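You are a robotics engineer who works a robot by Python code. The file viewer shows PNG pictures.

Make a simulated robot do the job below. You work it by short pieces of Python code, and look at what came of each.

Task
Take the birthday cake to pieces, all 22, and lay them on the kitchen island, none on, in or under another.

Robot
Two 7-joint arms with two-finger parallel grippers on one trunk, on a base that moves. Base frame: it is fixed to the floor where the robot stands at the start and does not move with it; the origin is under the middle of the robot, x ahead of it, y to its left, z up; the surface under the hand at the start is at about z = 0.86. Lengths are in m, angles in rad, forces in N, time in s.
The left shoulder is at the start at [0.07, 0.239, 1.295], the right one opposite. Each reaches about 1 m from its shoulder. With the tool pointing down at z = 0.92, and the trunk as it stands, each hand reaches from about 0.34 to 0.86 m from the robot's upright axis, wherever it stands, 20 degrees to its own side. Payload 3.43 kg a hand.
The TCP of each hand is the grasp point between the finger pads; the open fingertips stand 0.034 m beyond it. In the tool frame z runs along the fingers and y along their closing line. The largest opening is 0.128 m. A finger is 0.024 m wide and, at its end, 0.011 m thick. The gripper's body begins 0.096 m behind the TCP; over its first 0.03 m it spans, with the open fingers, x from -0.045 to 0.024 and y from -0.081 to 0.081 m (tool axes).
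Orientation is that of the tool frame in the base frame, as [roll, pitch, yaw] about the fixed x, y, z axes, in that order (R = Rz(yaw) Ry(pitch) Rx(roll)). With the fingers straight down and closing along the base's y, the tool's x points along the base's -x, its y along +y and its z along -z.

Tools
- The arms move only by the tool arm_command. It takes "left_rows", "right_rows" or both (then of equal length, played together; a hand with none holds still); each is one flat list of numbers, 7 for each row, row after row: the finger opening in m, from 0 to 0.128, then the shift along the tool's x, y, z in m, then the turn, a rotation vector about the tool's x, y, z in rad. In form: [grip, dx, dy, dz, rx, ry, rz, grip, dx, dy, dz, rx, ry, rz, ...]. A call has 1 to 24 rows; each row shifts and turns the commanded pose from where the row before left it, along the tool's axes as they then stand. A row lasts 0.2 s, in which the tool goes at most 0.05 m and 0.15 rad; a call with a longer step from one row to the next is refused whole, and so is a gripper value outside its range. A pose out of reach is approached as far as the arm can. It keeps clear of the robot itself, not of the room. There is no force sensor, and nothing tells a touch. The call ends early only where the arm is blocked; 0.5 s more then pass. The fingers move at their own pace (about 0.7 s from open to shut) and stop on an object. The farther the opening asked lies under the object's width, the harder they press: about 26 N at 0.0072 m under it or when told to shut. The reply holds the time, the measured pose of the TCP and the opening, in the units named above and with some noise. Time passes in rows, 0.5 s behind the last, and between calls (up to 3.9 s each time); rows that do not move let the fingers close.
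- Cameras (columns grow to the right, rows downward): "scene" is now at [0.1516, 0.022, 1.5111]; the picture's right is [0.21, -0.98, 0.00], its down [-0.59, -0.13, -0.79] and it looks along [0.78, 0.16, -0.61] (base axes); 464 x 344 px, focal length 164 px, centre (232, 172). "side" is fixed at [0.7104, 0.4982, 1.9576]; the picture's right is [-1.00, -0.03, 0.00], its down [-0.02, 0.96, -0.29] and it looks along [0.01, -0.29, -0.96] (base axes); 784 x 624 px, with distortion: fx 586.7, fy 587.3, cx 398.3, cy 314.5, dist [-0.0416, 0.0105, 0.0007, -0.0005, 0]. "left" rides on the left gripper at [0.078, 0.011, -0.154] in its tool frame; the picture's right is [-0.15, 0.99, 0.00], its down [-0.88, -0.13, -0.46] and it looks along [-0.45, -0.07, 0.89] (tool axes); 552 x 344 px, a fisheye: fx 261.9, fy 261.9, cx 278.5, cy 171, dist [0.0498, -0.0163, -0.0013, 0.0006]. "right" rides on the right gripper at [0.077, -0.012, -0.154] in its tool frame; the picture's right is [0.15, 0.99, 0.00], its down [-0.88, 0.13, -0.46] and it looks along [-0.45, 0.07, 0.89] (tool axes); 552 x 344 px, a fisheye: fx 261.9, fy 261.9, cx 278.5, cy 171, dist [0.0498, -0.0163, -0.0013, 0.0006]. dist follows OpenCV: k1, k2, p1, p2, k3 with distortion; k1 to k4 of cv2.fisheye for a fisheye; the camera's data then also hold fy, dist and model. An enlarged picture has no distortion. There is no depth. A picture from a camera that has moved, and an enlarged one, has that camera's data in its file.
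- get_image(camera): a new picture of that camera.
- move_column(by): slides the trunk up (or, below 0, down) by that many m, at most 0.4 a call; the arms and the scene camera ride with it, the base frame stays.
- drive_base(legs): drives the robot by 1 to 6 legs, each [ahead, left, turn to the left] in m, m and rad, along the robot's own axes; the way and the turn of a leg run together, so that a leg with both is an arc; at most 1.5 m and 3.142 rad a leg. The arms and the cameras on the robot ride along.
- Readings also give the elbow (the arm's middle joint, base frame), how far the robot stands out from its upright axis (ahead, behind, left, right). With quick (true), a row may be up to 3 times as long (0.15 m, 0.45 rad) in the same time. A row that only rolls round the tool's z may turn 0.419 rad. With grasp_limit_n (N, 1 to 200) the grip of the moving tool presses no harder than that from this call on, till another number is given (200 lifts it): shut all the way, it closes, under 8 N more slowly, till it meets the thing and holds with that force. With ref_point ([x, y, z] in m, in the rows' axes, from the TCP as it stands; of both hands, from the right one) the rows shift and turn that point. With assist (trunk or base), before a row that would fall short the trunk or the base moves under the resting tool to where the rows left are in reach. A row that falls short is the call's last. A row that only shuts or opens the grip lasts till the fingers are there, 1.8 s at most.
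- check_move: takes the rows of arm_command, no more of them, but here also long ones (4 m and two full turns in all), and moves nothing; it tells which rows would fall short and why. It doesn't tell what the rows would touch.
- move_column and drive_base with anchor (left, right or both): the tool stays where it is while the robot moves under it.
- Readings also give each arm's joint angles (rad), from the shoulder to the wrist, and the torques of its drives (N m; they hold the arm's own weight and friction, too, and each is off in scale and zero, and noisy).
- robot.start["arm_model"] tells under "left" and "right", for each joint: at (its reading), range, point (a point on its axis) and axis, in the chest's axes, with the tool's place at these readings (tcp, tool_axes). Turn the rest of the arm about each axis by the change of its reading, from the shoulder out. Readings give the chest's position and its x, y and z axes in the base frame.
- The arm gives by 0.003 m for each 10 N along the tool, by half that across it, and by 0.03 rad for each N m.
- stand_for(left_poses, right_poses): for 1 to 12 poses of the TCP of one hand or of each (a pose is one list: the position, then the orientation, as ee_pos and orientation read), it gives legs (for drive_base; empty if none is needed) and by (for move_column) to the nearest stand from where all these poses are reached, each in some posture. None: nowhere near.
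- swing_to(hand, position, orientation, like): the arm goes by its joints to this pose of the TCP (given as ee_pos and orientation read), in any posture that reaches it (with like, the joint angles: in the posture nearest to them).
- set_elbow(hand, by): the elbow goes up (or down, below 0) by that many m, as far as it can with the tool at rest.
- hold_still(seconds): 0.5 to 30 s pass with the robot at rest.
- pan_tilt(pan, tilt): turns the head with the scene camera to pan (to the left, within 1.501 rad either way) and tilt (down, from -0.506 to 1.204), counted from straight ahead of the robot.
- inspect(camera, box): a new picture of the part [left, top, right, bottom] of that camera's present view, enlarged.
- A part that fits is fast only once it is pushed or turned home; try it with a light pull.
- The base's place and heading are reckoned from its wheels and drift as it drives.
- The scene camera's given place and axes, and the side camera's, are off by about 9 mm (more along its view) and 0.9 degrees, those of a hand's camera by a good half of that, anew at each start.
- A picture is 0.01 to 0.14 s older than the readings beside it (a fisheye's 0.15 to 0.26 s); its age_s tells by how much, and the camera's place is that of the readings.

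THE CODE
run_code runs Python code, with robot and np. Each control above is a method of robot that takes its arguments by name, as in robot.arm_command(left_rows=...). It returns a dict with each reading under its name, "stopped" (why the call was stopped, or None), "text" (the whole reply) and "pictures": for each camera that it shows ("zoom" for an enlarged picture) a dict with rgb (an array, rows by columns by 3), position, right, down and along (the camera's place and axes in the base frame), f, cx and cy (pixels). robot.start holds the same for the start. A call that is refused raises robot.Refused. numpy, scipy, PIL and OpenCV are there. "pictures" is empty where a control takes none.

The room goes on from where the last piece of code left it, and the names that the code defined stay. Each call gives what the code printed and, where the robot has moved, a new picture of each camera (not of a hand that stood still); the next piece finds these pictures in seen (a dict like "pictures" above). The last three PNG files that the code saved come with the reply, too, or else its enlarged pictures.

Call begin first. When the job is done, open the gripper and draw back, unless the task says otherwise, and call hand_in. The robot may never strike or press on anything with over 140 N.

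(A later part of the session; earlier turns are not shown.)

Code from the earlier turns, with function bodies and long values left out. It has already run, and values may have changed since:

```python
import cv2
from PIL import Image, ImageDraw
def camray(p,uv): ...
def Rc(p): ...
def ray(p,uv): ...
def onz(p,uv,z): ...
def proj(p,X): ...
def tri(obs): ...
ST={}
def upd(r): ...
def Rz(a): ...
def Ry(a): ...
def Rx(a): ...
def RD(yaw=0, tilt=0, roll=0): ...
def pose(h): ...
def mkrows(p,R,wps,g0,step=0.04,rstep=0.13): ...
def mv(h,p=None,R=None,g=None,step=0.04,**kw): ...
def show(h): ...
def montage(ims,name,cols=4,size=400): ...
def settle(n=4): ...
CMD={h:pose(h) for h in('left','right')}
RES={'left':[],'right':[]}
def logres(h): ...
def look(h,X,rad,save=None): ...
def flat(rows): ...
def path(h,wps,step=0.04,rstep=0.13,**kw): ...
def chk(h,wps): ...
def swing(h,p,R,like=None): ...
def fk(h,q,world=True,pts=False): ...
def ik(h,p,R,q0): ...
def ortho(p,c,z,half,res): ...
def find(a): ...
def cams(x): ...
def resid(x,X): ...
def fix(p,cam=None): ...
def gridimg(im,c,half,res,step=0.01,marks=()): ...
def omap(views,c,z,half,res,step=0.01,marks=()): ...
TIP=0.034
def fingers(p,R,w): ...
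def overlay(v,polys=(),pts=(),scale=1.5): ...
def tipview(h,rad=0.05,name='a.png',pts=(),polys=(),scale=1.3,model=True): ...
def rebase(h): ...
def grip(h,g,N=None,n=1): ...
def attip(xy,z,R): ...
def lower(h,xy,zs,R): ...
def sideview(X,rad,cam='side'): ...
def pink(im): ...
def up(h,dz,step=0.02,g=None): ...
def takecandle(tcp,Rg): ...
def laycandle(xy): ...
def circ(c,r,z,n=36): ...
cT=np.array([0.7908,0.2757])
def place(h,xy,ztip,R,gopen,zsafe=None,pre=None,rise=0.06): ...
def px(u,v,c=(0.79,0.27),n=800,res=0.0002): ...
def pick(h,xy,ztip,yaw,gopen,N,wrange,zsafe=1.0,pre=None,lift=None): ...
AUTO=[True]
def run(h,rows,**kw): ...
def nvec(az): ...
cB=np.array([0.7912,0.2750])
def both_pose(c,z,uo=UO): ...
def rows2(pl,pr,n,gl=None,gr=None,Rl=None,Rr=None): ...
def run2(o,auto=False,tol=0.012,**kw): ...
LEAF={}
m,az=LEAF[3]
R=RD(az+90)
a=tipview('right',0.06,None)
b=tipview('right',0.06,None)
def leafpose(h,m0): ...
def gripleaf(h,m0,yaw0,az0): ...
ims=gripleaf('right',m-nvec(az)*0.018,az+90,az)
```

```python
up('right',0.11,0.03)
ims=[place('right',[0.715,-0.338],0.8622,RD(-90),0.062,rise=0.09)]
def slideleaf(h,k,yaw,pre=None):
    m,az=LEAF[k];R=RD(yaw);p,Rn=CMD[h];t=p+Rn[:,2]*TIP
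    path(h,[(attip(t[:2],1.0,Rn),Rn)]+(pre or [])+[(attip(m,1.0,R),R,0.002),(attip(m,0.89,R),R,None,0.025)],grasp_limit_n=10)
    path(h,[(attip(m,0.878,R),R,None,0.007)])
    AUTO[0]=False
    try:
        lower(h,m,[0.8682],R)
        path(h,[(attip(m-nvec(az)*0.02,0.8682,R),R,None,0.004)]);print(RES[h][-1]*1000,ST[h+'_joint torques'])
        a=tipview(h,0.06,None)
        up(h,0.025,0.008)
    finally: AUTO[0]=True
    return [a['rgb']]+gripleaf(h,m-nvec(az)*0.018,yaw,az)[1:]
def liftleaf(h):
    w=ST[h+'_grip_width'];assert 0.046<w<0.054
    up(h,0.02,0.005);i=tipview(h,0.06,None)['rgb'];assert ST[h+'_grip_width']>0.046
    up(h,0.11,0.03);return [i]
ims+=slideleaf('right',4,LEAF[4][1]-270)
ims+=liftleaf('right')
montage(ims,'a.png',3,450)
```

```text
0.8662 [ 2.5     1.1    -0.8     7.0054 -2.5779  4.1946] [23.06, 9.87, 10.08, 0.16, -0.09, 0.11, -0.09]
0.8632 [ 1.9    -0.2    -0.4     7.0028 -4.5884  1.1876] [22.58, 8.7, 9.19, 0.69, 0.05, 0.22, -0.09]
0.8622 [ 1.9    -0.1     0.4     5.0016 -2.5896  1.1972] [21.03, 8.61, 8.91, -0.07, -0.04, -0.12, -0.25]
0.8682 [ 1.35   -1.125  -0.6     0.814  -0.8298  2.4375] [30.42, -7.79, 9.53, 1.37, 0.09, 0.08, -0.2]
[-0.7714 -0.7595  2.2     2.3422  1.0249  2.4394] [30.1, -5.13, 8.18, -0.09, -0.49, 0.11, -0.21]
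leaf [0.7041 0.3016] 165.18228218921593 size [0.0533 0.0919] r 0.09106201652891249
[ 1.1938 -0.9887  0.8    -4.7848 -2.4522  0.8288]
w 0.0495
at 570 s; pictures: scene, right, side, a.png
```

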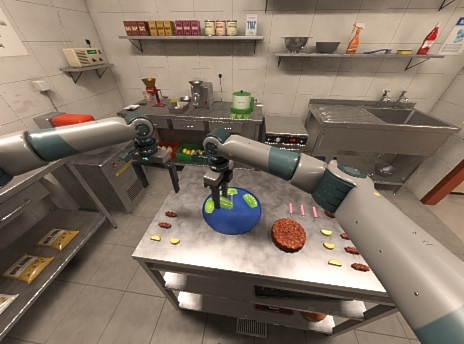

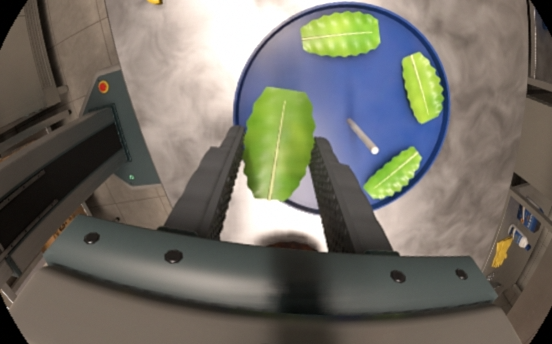

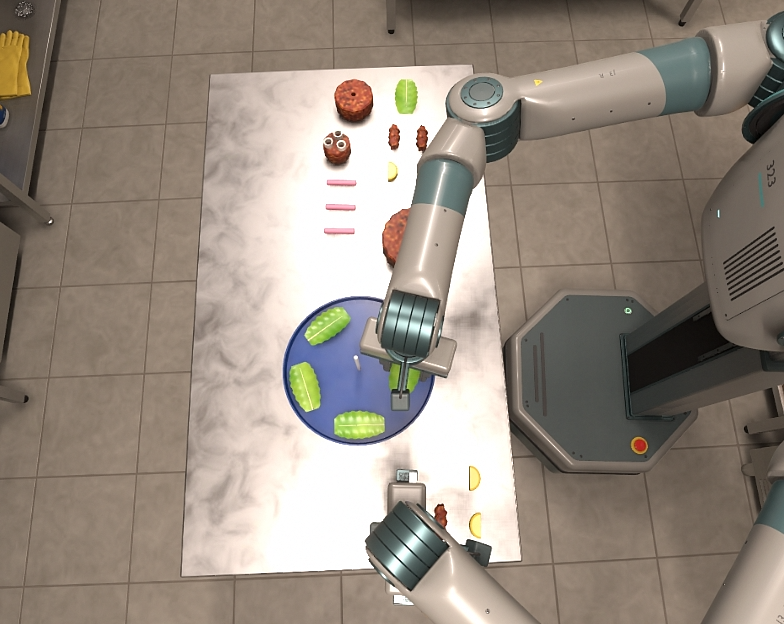

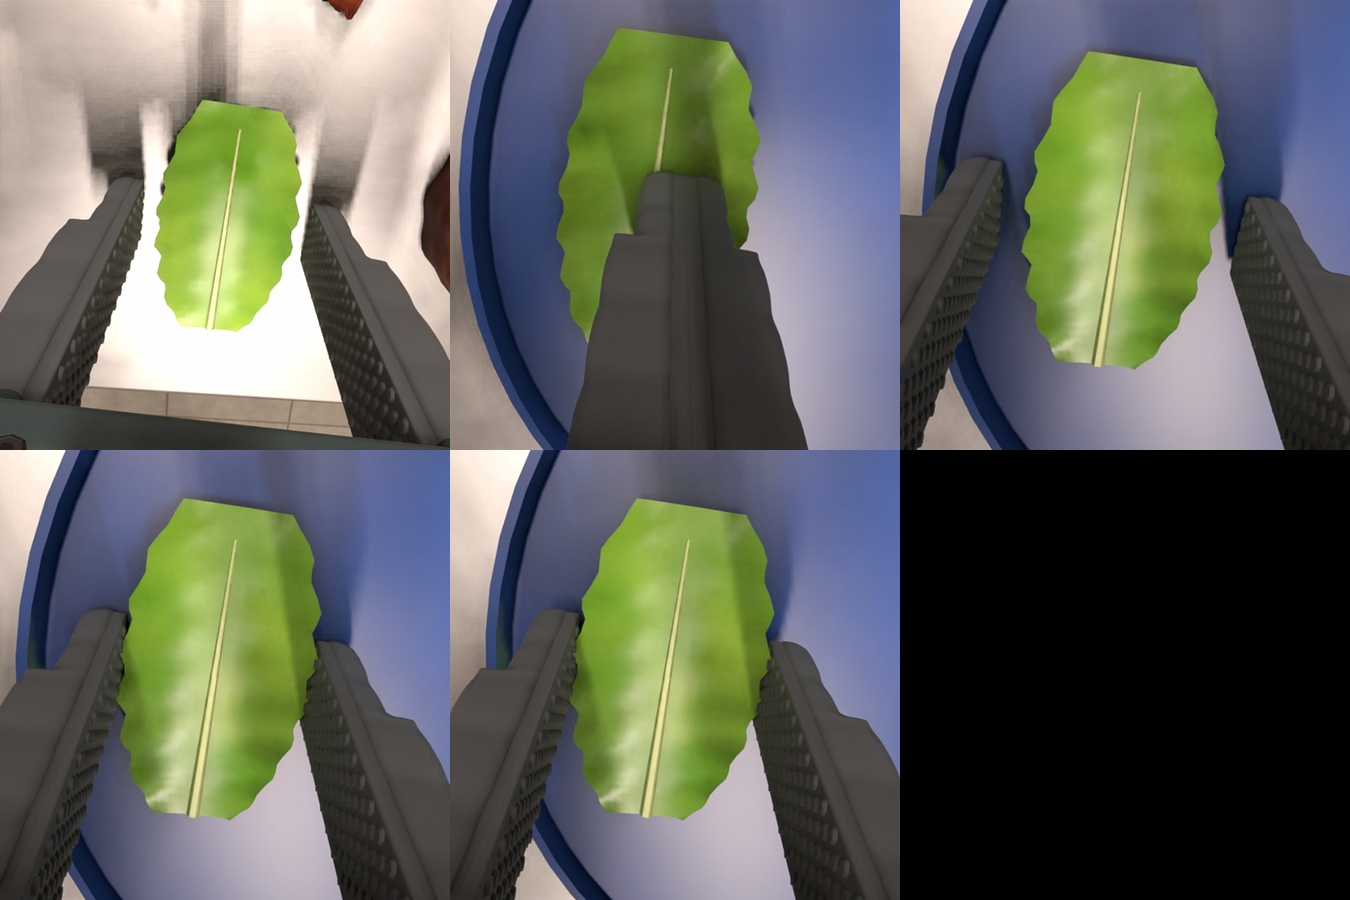

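```python
ims=[place('right',[0.634,-0.338],0.8632,RD(-90),0.062,rise=0.09)]
def slideleaf(h,k,yaw,pre=None,D=0.024):
    m,az=LEAF[k];R=RD(yaw);p,Rn=CMD[h];t=p+Rn[:,2]*TIP
    path(h,[(attip(t[:2],1.0,Rn),Rn)]+(pre or [])+[(attip(m,1.0,R),R,0.002),(attip(m,0.89,R),R,None,0.025)],grasp_limit_n=10)
    path(h,[(attip(m,0.878,R),R,None,0.007)])
    AUTO[0]=False
    try:
        lower(h,m,[0.8682],R)
        path(h,[(attip(m-nvec(az)*D,0.8682,R),R,None,0.004)]);print(RES[h][-1]*1000,ST[h+'_joint torques'])
        a=tipview(h,0.06,None)
        up(h,0.025,0.008)
    finally: AUTO[0]=True
    return [a['rgb']]+gripleaf(h,m-nvec(az)*(D-0.005),yaw,az)[1:]
ims+=slideleaf('right',2,LEAF[2][1]-90)
ims+=liftleaf('right')
montage(ims,'a.png',3,450)
```

```text
0.8672 [ 0.7     0.3    -1.3     4.9993  0.5982  2.2052] [18.02, 10.87, 9.56, -0.12, -0.04, 0.2, -0.14]
0.8642 [ 1.2    -0.4    -1.2     4.9971  2.5982  2.2101] [19.0, 10.94, 9.75, 0.27, -0.07, 0.1, -0.08]
0.8632 [ 1.2    -0.6    -0.6     4.9993  0.5982  2.2052] [17.77, 11.23, 9.89, 0.66, -0.03, 0.26, -0.16]
0.8682 [-0.6    -0.2    -0.4     3.9034 -0.6967 -2.9504] [33.86, -6.0, 6.88, 1.03, 0.02, 0.07, -0.23]
[ 0.5461 -0.5171  0.8     4.5333 -1.4734 -2.9491] [29.93, -7.73, 6.59, 1.56, 0.25, 0.03, -0.18]
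leaf [0.8446 0.2097] -51.20061658611426 size [0.0531 0.0905] r 0.08434746765031391
[-0.3211 -0.5261 -1.1     1.2403  0.9991  1.823 ]
w 0.0494
at 599 s; pictures: scene, right, side, a.png
```

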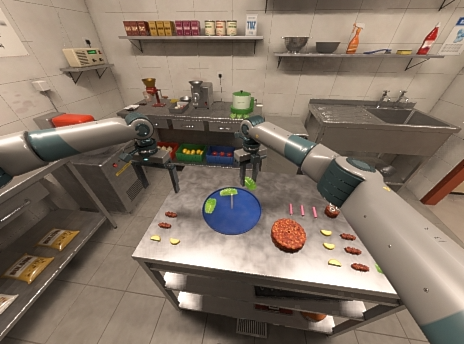

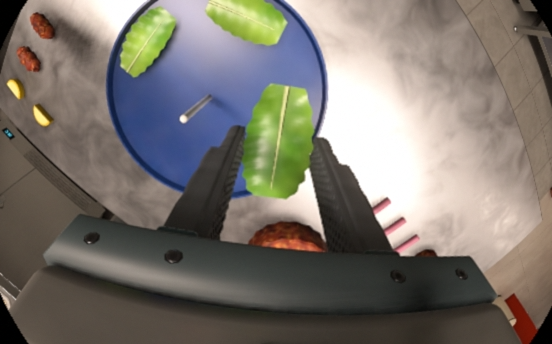

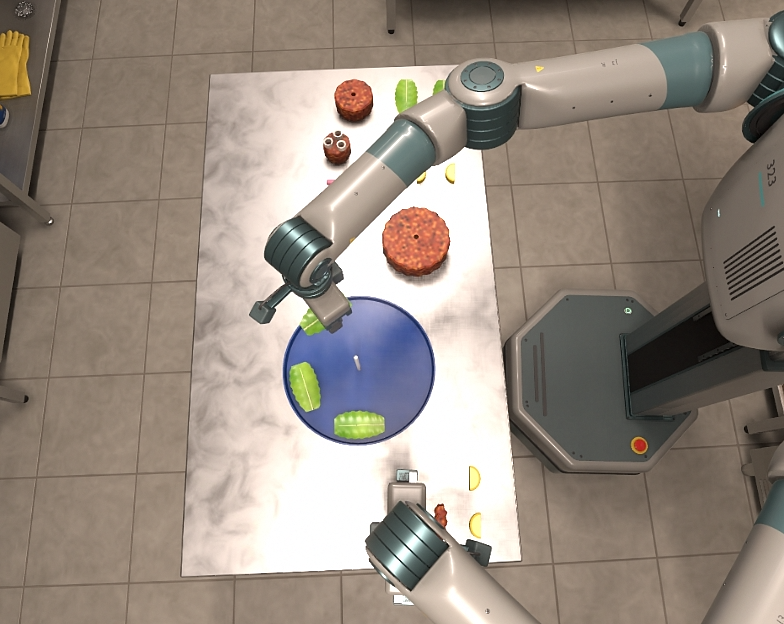

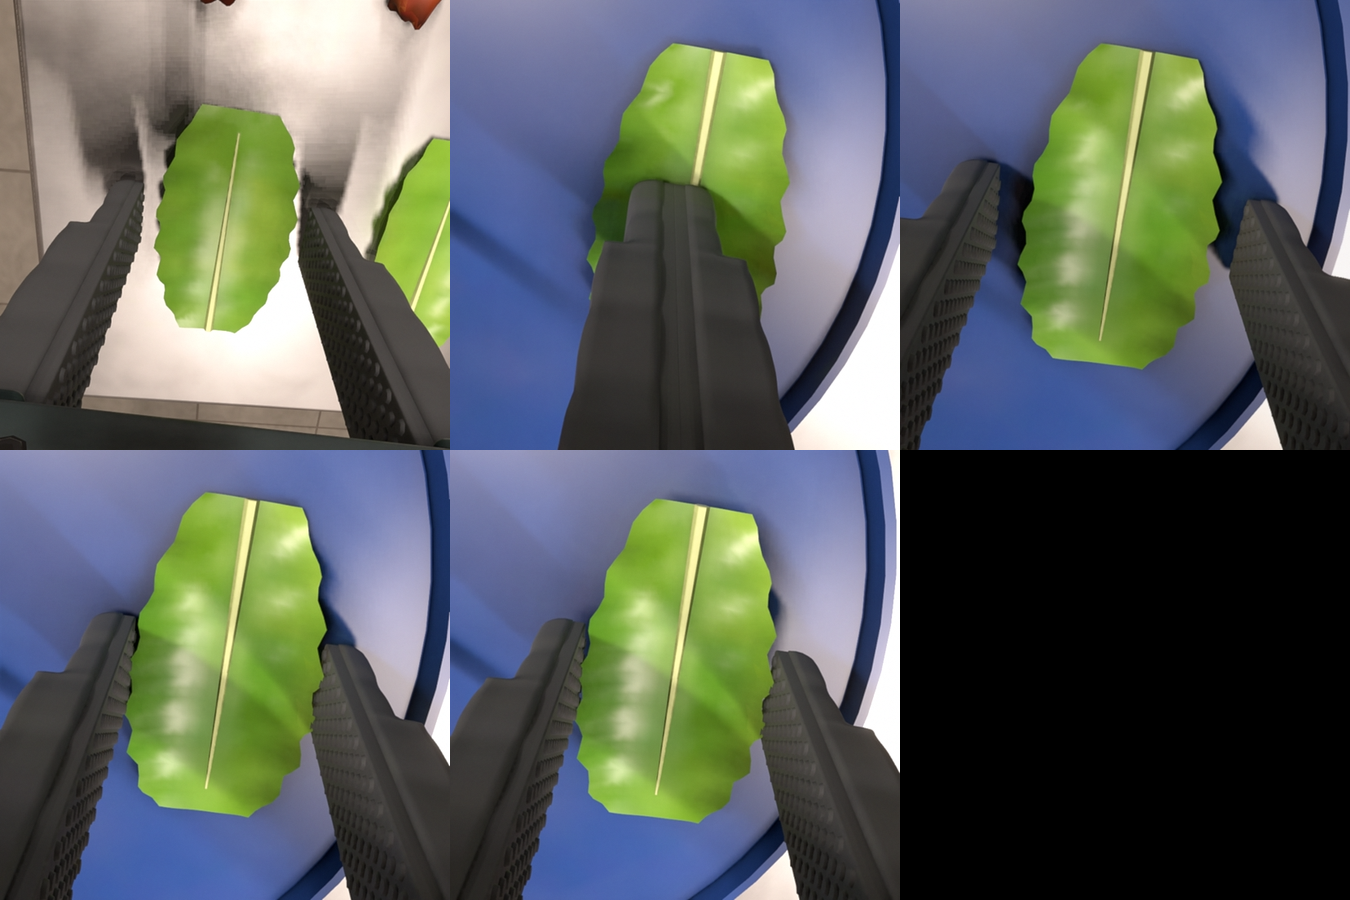

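```python
ims=[place('right',[0.87,0.066],0.8625,RD(-180),0.062,rise=0.12)]
path('right',[(attip([0.70,-0.15],1.05,RD(-120)),RD(-120))])
ims+=slideleaf('left',1,LEAF[1][1]+90)
ims+=liftleaf('left')
montage(ims,'a.png',3,450)
```

```text
0.8665 [-0.3     0.      0.1     1.5947  0.9968 -4.0008] [33.61, -1.88, 7.83, 2.05, -0.09, 0.06, -0.13]
0.8635 [-0.2     1.4     0.1     1.5947  0.9968 -4.0008] [33.63, -2.72, 7.67, 1.82, -0.1, 0.05, -0.14]
0.8625 [-0.4     1.5     1.      1.5947  0.9968 -4.0008] [32.01, -1.17, 8.05, 1.08, 0.02, 0.2, -0.25]
0.8682 [-0.6     0.1    -0.2    -1.2997 -2.2017 -0.4936] [31.27, -0.38, 6.46, -1.15, -0.04, 0.19, 0.01]
[-0.5835  1.3733  0.5    -0.9427 -3.1358 -0.4926] [30.33, 0.07, 7.34, -0.94, -0.03, 0.18, 0.05]
leaf [0.8714 0.3027] 20.560250884502196 size [0.0544 0.0919] r 0.08487148140790386
[ 0.379  -0.8084  1.3    -0.5563  1.4923 -4.0477]
w 0.0497
at 628 s; pictures: scene, right, left, side, a.png
```

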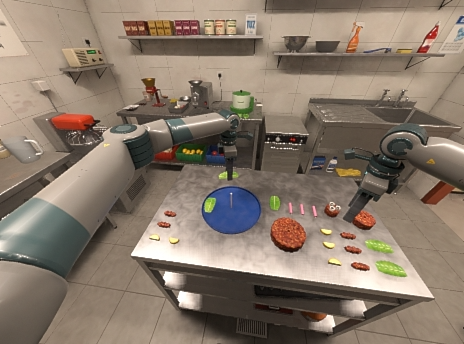

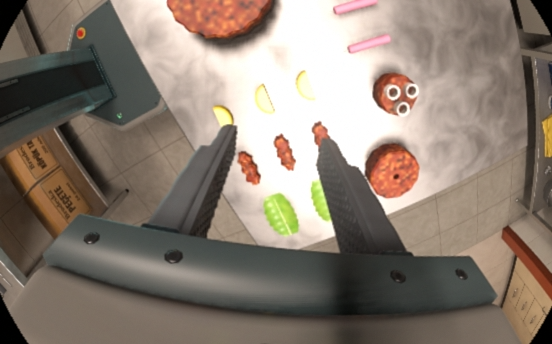

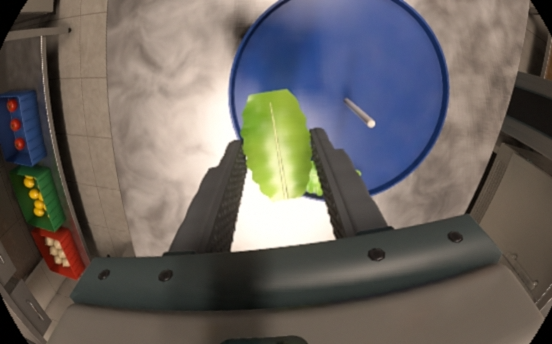

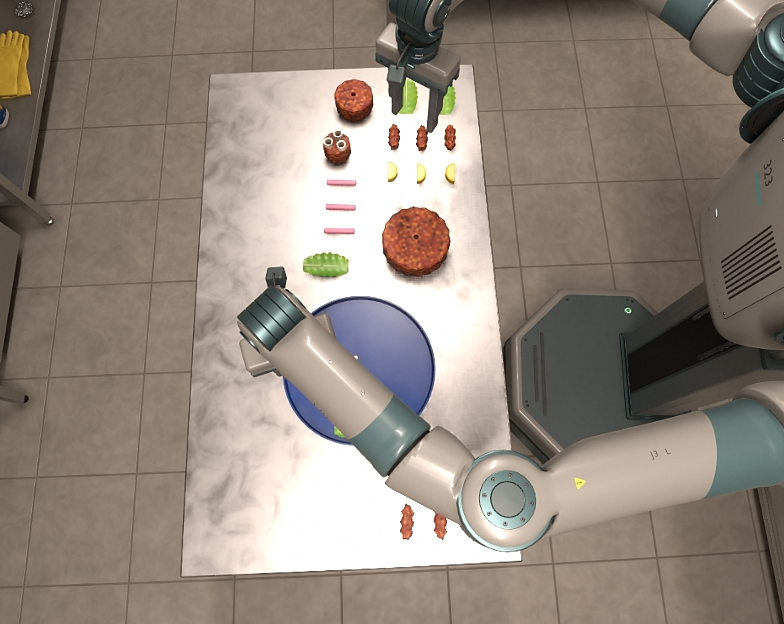

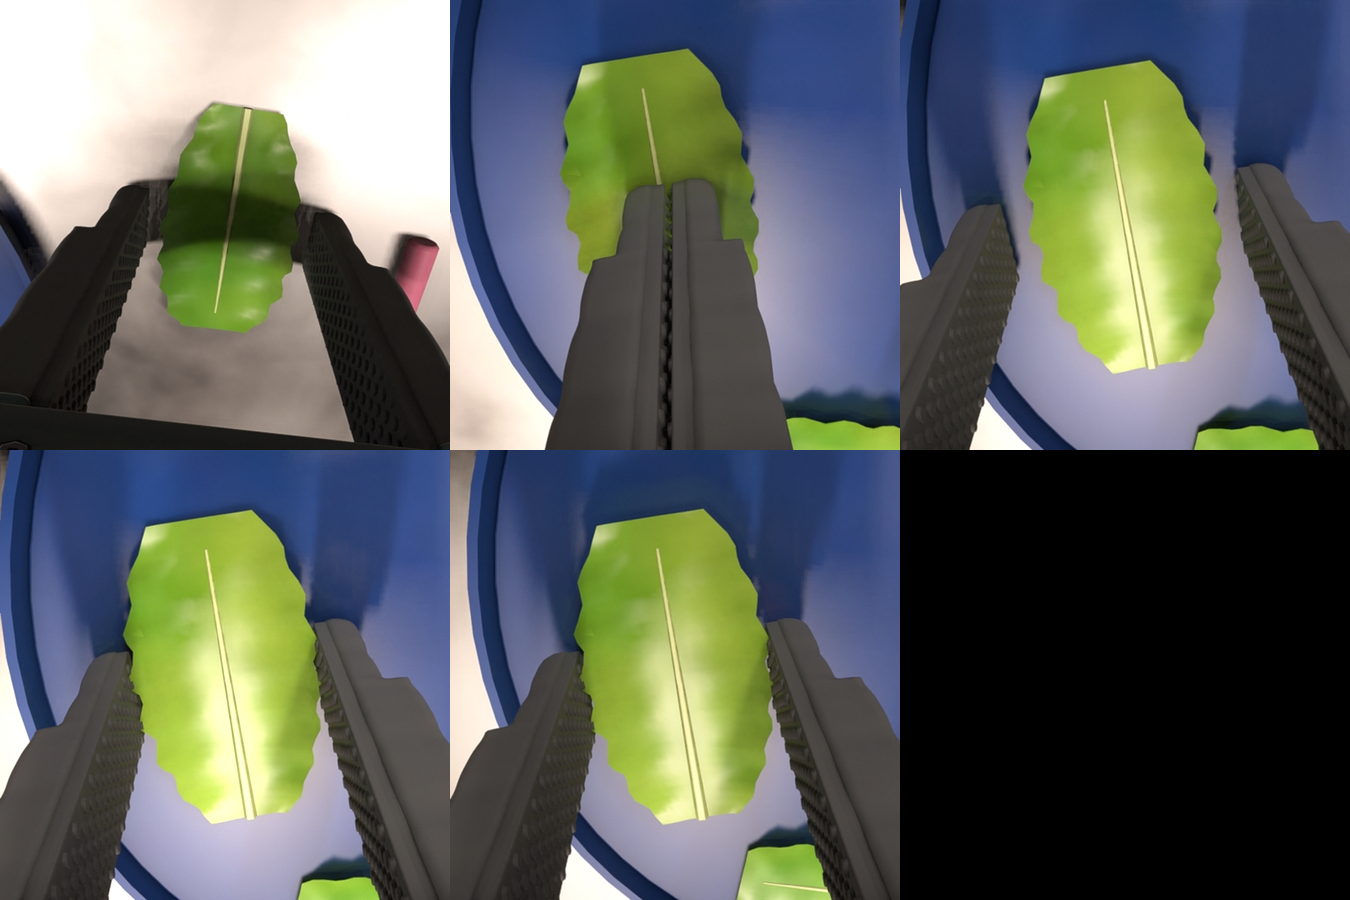

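```python
ims=[place('left',[0.858,0.525],0.8632,RD(90),0.062,rise=0.09)]
ims+=slideleaf('left',5,LEAF[5][1]-90)
ims+=liftleaf('left')
ims+=[place('left',[0.773,0.525],0.863,RD(90),0.062,rise=0.14)]
montage(ims,'a.png',3,450)
```

```text
0.8672 [ 1.3     0.7    -0.1     0.001   1.5927 -1.2037] [28.49, 1.42, 7.41, -1.34, -0.22, 0.36, 0.08]
0.8642 [ 2.2    -0.2    -0.6     0.001   1.5927 -1.2037] [28.76, 1.56, 7.49, -1.35, -0.12, 0.35, 0.04]
0.8632 [ 2.4    -0.3     0.1    -0.0004 -0.5927 -1.2037] [28.52, 1.66, 7.17, -1.07, -0.18, 0.31, 0.06]
0.8682 [ 0.35    0.55   -0.3     0.654  -0.961   0.1741] [26.72, 1.22, 8.88, -0.55, -0.23, 0.3, 0.04]
[ 0.7529  1.1033 -0.7     0.654  -0.961   0.1741] [27.21, 0.24, 9.17, -0.41, -0.12, 0.28, 0.05]
leaf [0.7861 0.3597] 93.32746095182878 size [0.052  0.0908] r 0.084819670409672
[ 0.1582  0.9313 -1.2    -3.5868 -0.2059 -1.4825]
w 0.0496
0.8670 [-0.6     0.5     0.2    -2.9998 -0.5938  0.7972] [24.35, 2.42, 8.89, -0.59, -0.18, 0.35, 0.08]
0.8640 [-0.6     1.1    -0.4    -2.9998 -0.5938  0.7972] [24.42, 2.26, 8.79, -0.79, -0.19, 0.35, 0.05]
0.8630 [-0.8     0.8     0.     -2.9998 -0.5938  0.7972] [24.41, 2.36, 8.74, -0.7, -0.21, 0.34, 0.12]
at 663 s; pictures: scene, left, side, a.png
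```

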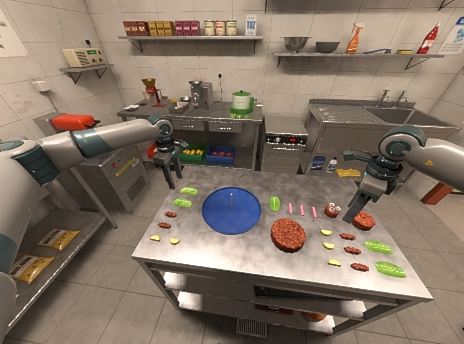

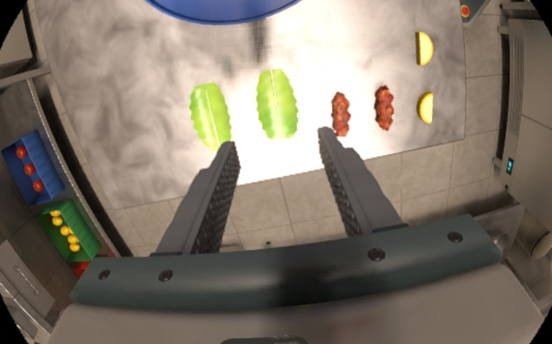

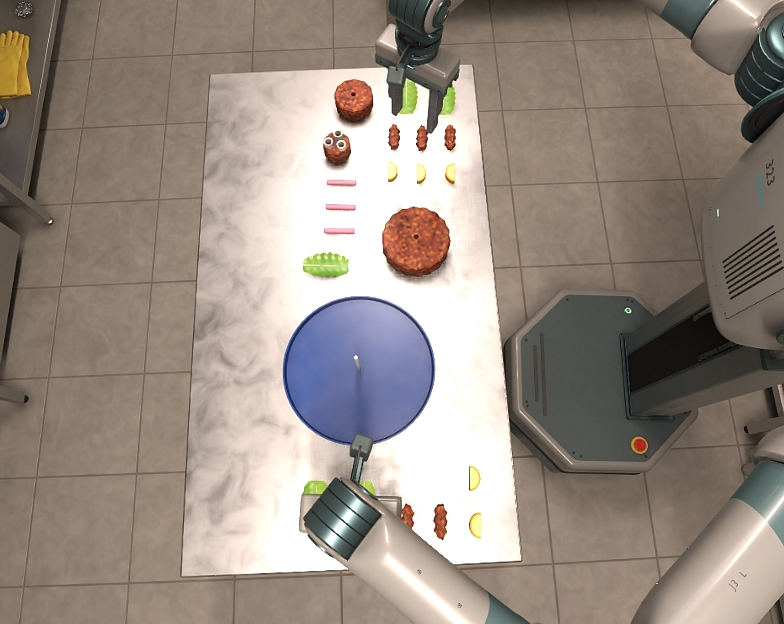

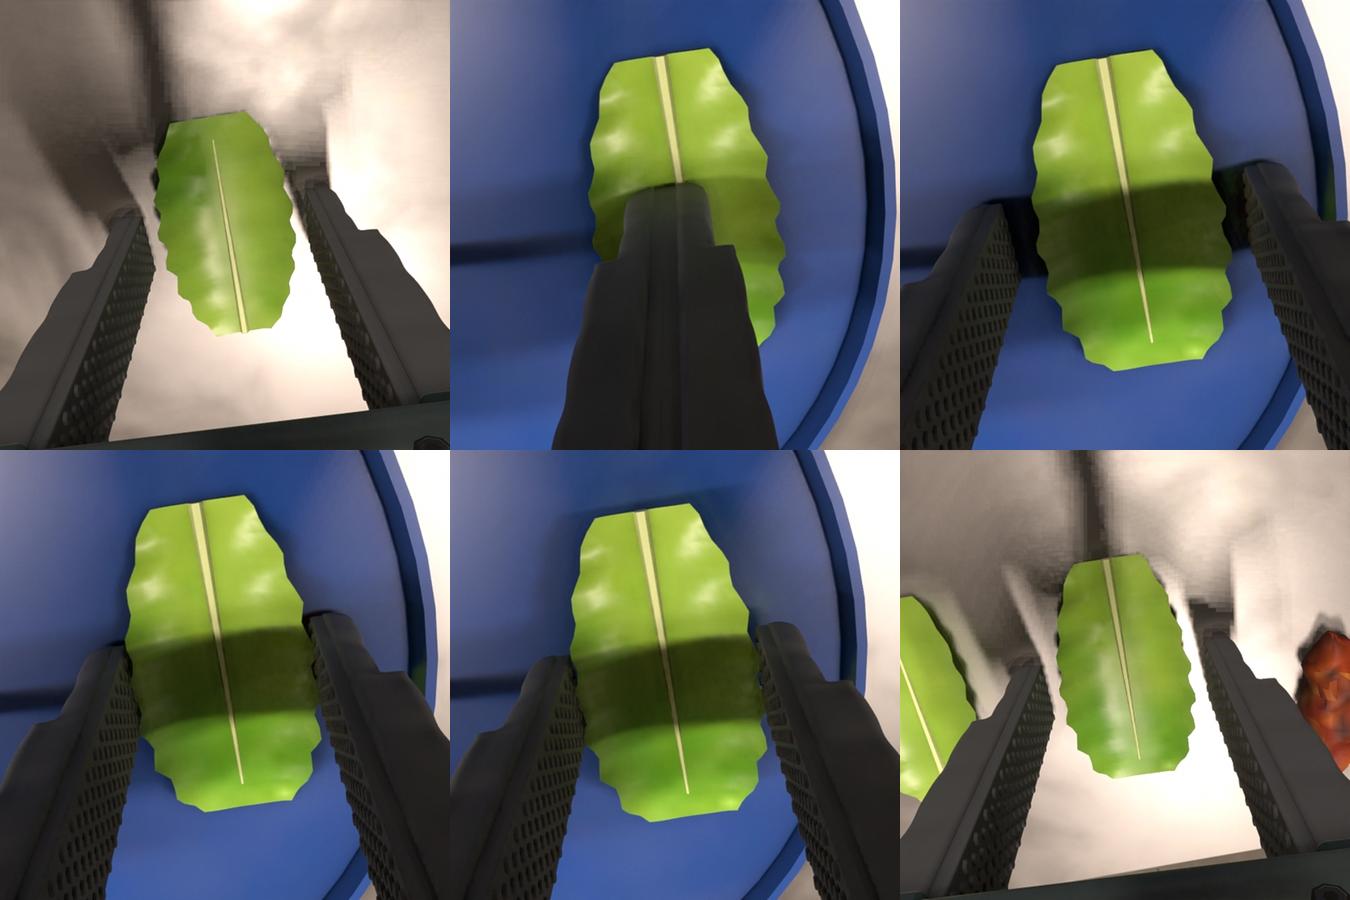

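```python
R=RD(90,-30)
path('left',[(attip([0.78,0.42],1.0,R),R,0.128),(attip([0.79,0.345],0.93,R),R,None,0.025)])
v=look('left',[0.7912,0.275,0.872],0.03,'a.png')
path('left',[(attip([0.78,0.42],1.02,R),R,None,0.025),(attip([0.58,0.68],1.15,RD(20)),RD(20))])
path('right',[(attip([0.55,-0.38],1.15,RD(-60)),RD(-60),0.128)])
upd(robot.hold_still(seconds=5))
s=dict(robot.inspect(camera='side',box=[180,60,530,330])['pictures']['zoom']);Image.fromarray(s['rgb']).save('b.png')
s=dict(robot.inspect(camera='side',box=[180,285,530,585])['pictures']['zoom']);Image.fromarray(s['rgb']).save('c.png')
show('left');show('right')
```

```text
left [0.5797 0.6796 1.1855] yaw,tilt,roll [20.  -0.2 -0.1] w 0.1275 q [1.599, 1.398, -1.246, 1.885, 1.689, -1.901, 0.859] elb [0.2805, 0.8044, 1.3099]
right [ 0.5496 -0.3803  1.1812] yaw,tilt,roll [-60.   -0.2   0. ] w 0.1282 q [1.496, 1.454, -1.131, 1.96, -1.433, 1.909, -1.569] elb [0.256, -0.5115, 1.3034]
at 677 s; pictures: scene, right, left, side, a.png, b.png, c.png
```

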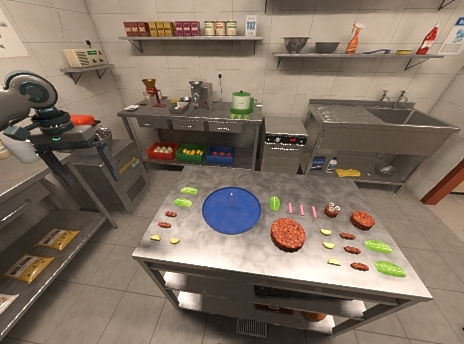

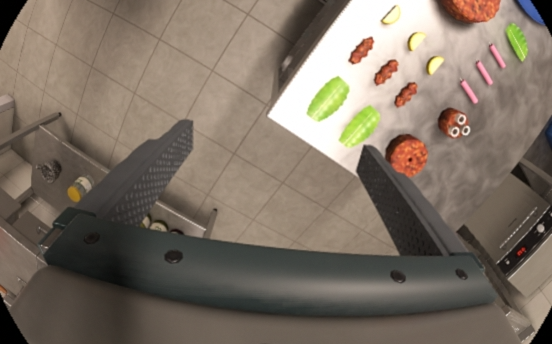

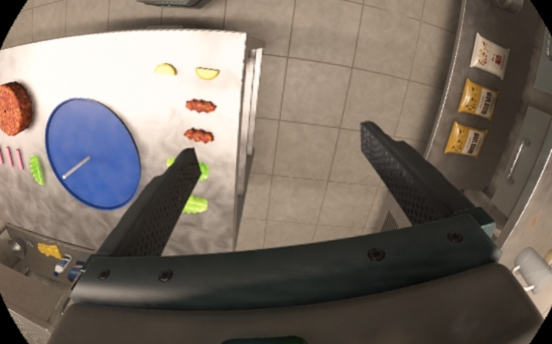

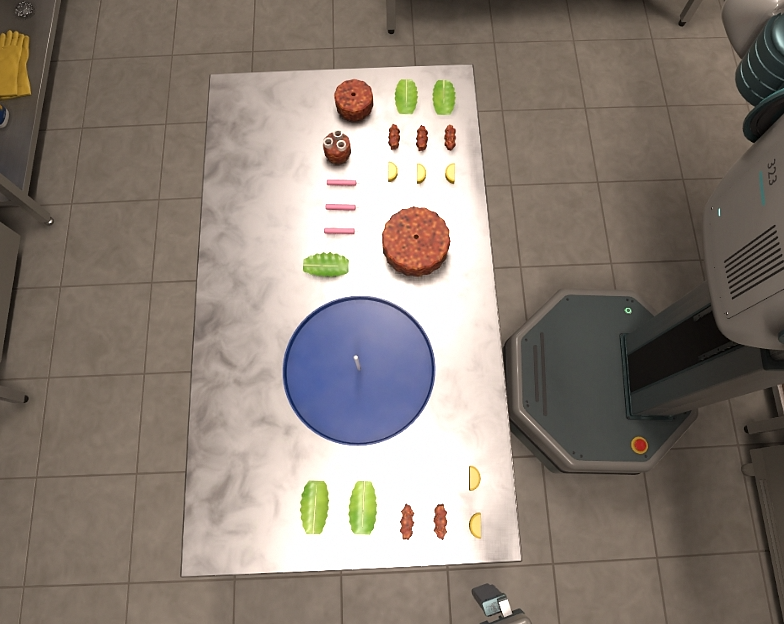

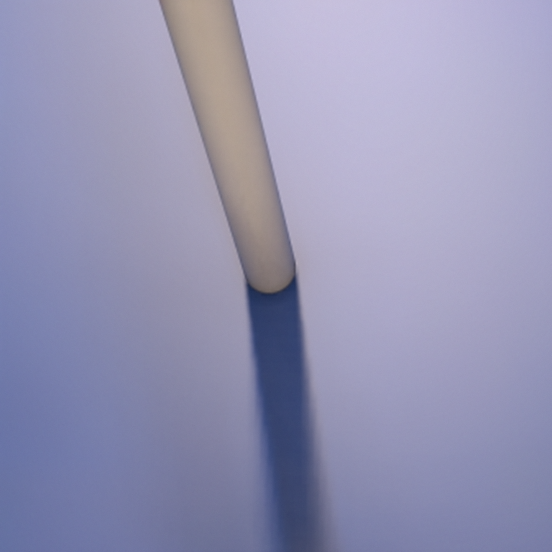

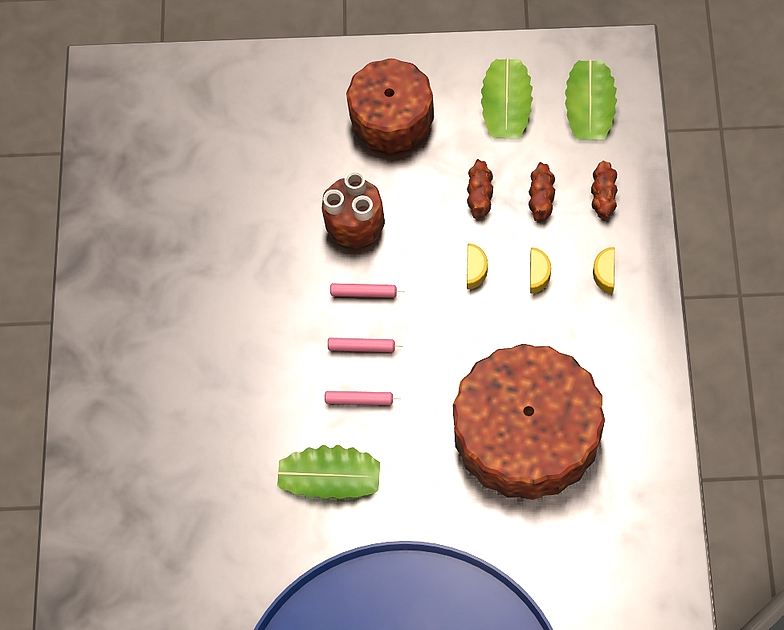

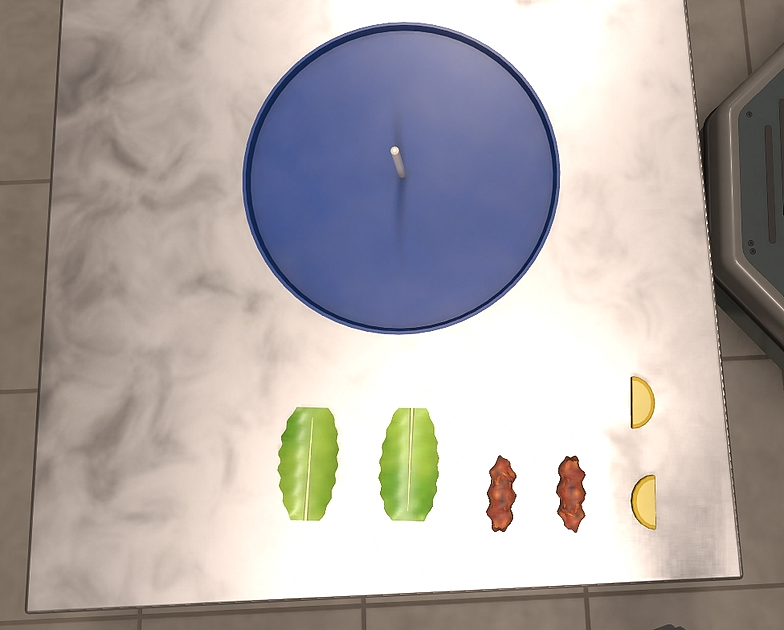

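Request:
hand_in()

```text
Handed in.
```

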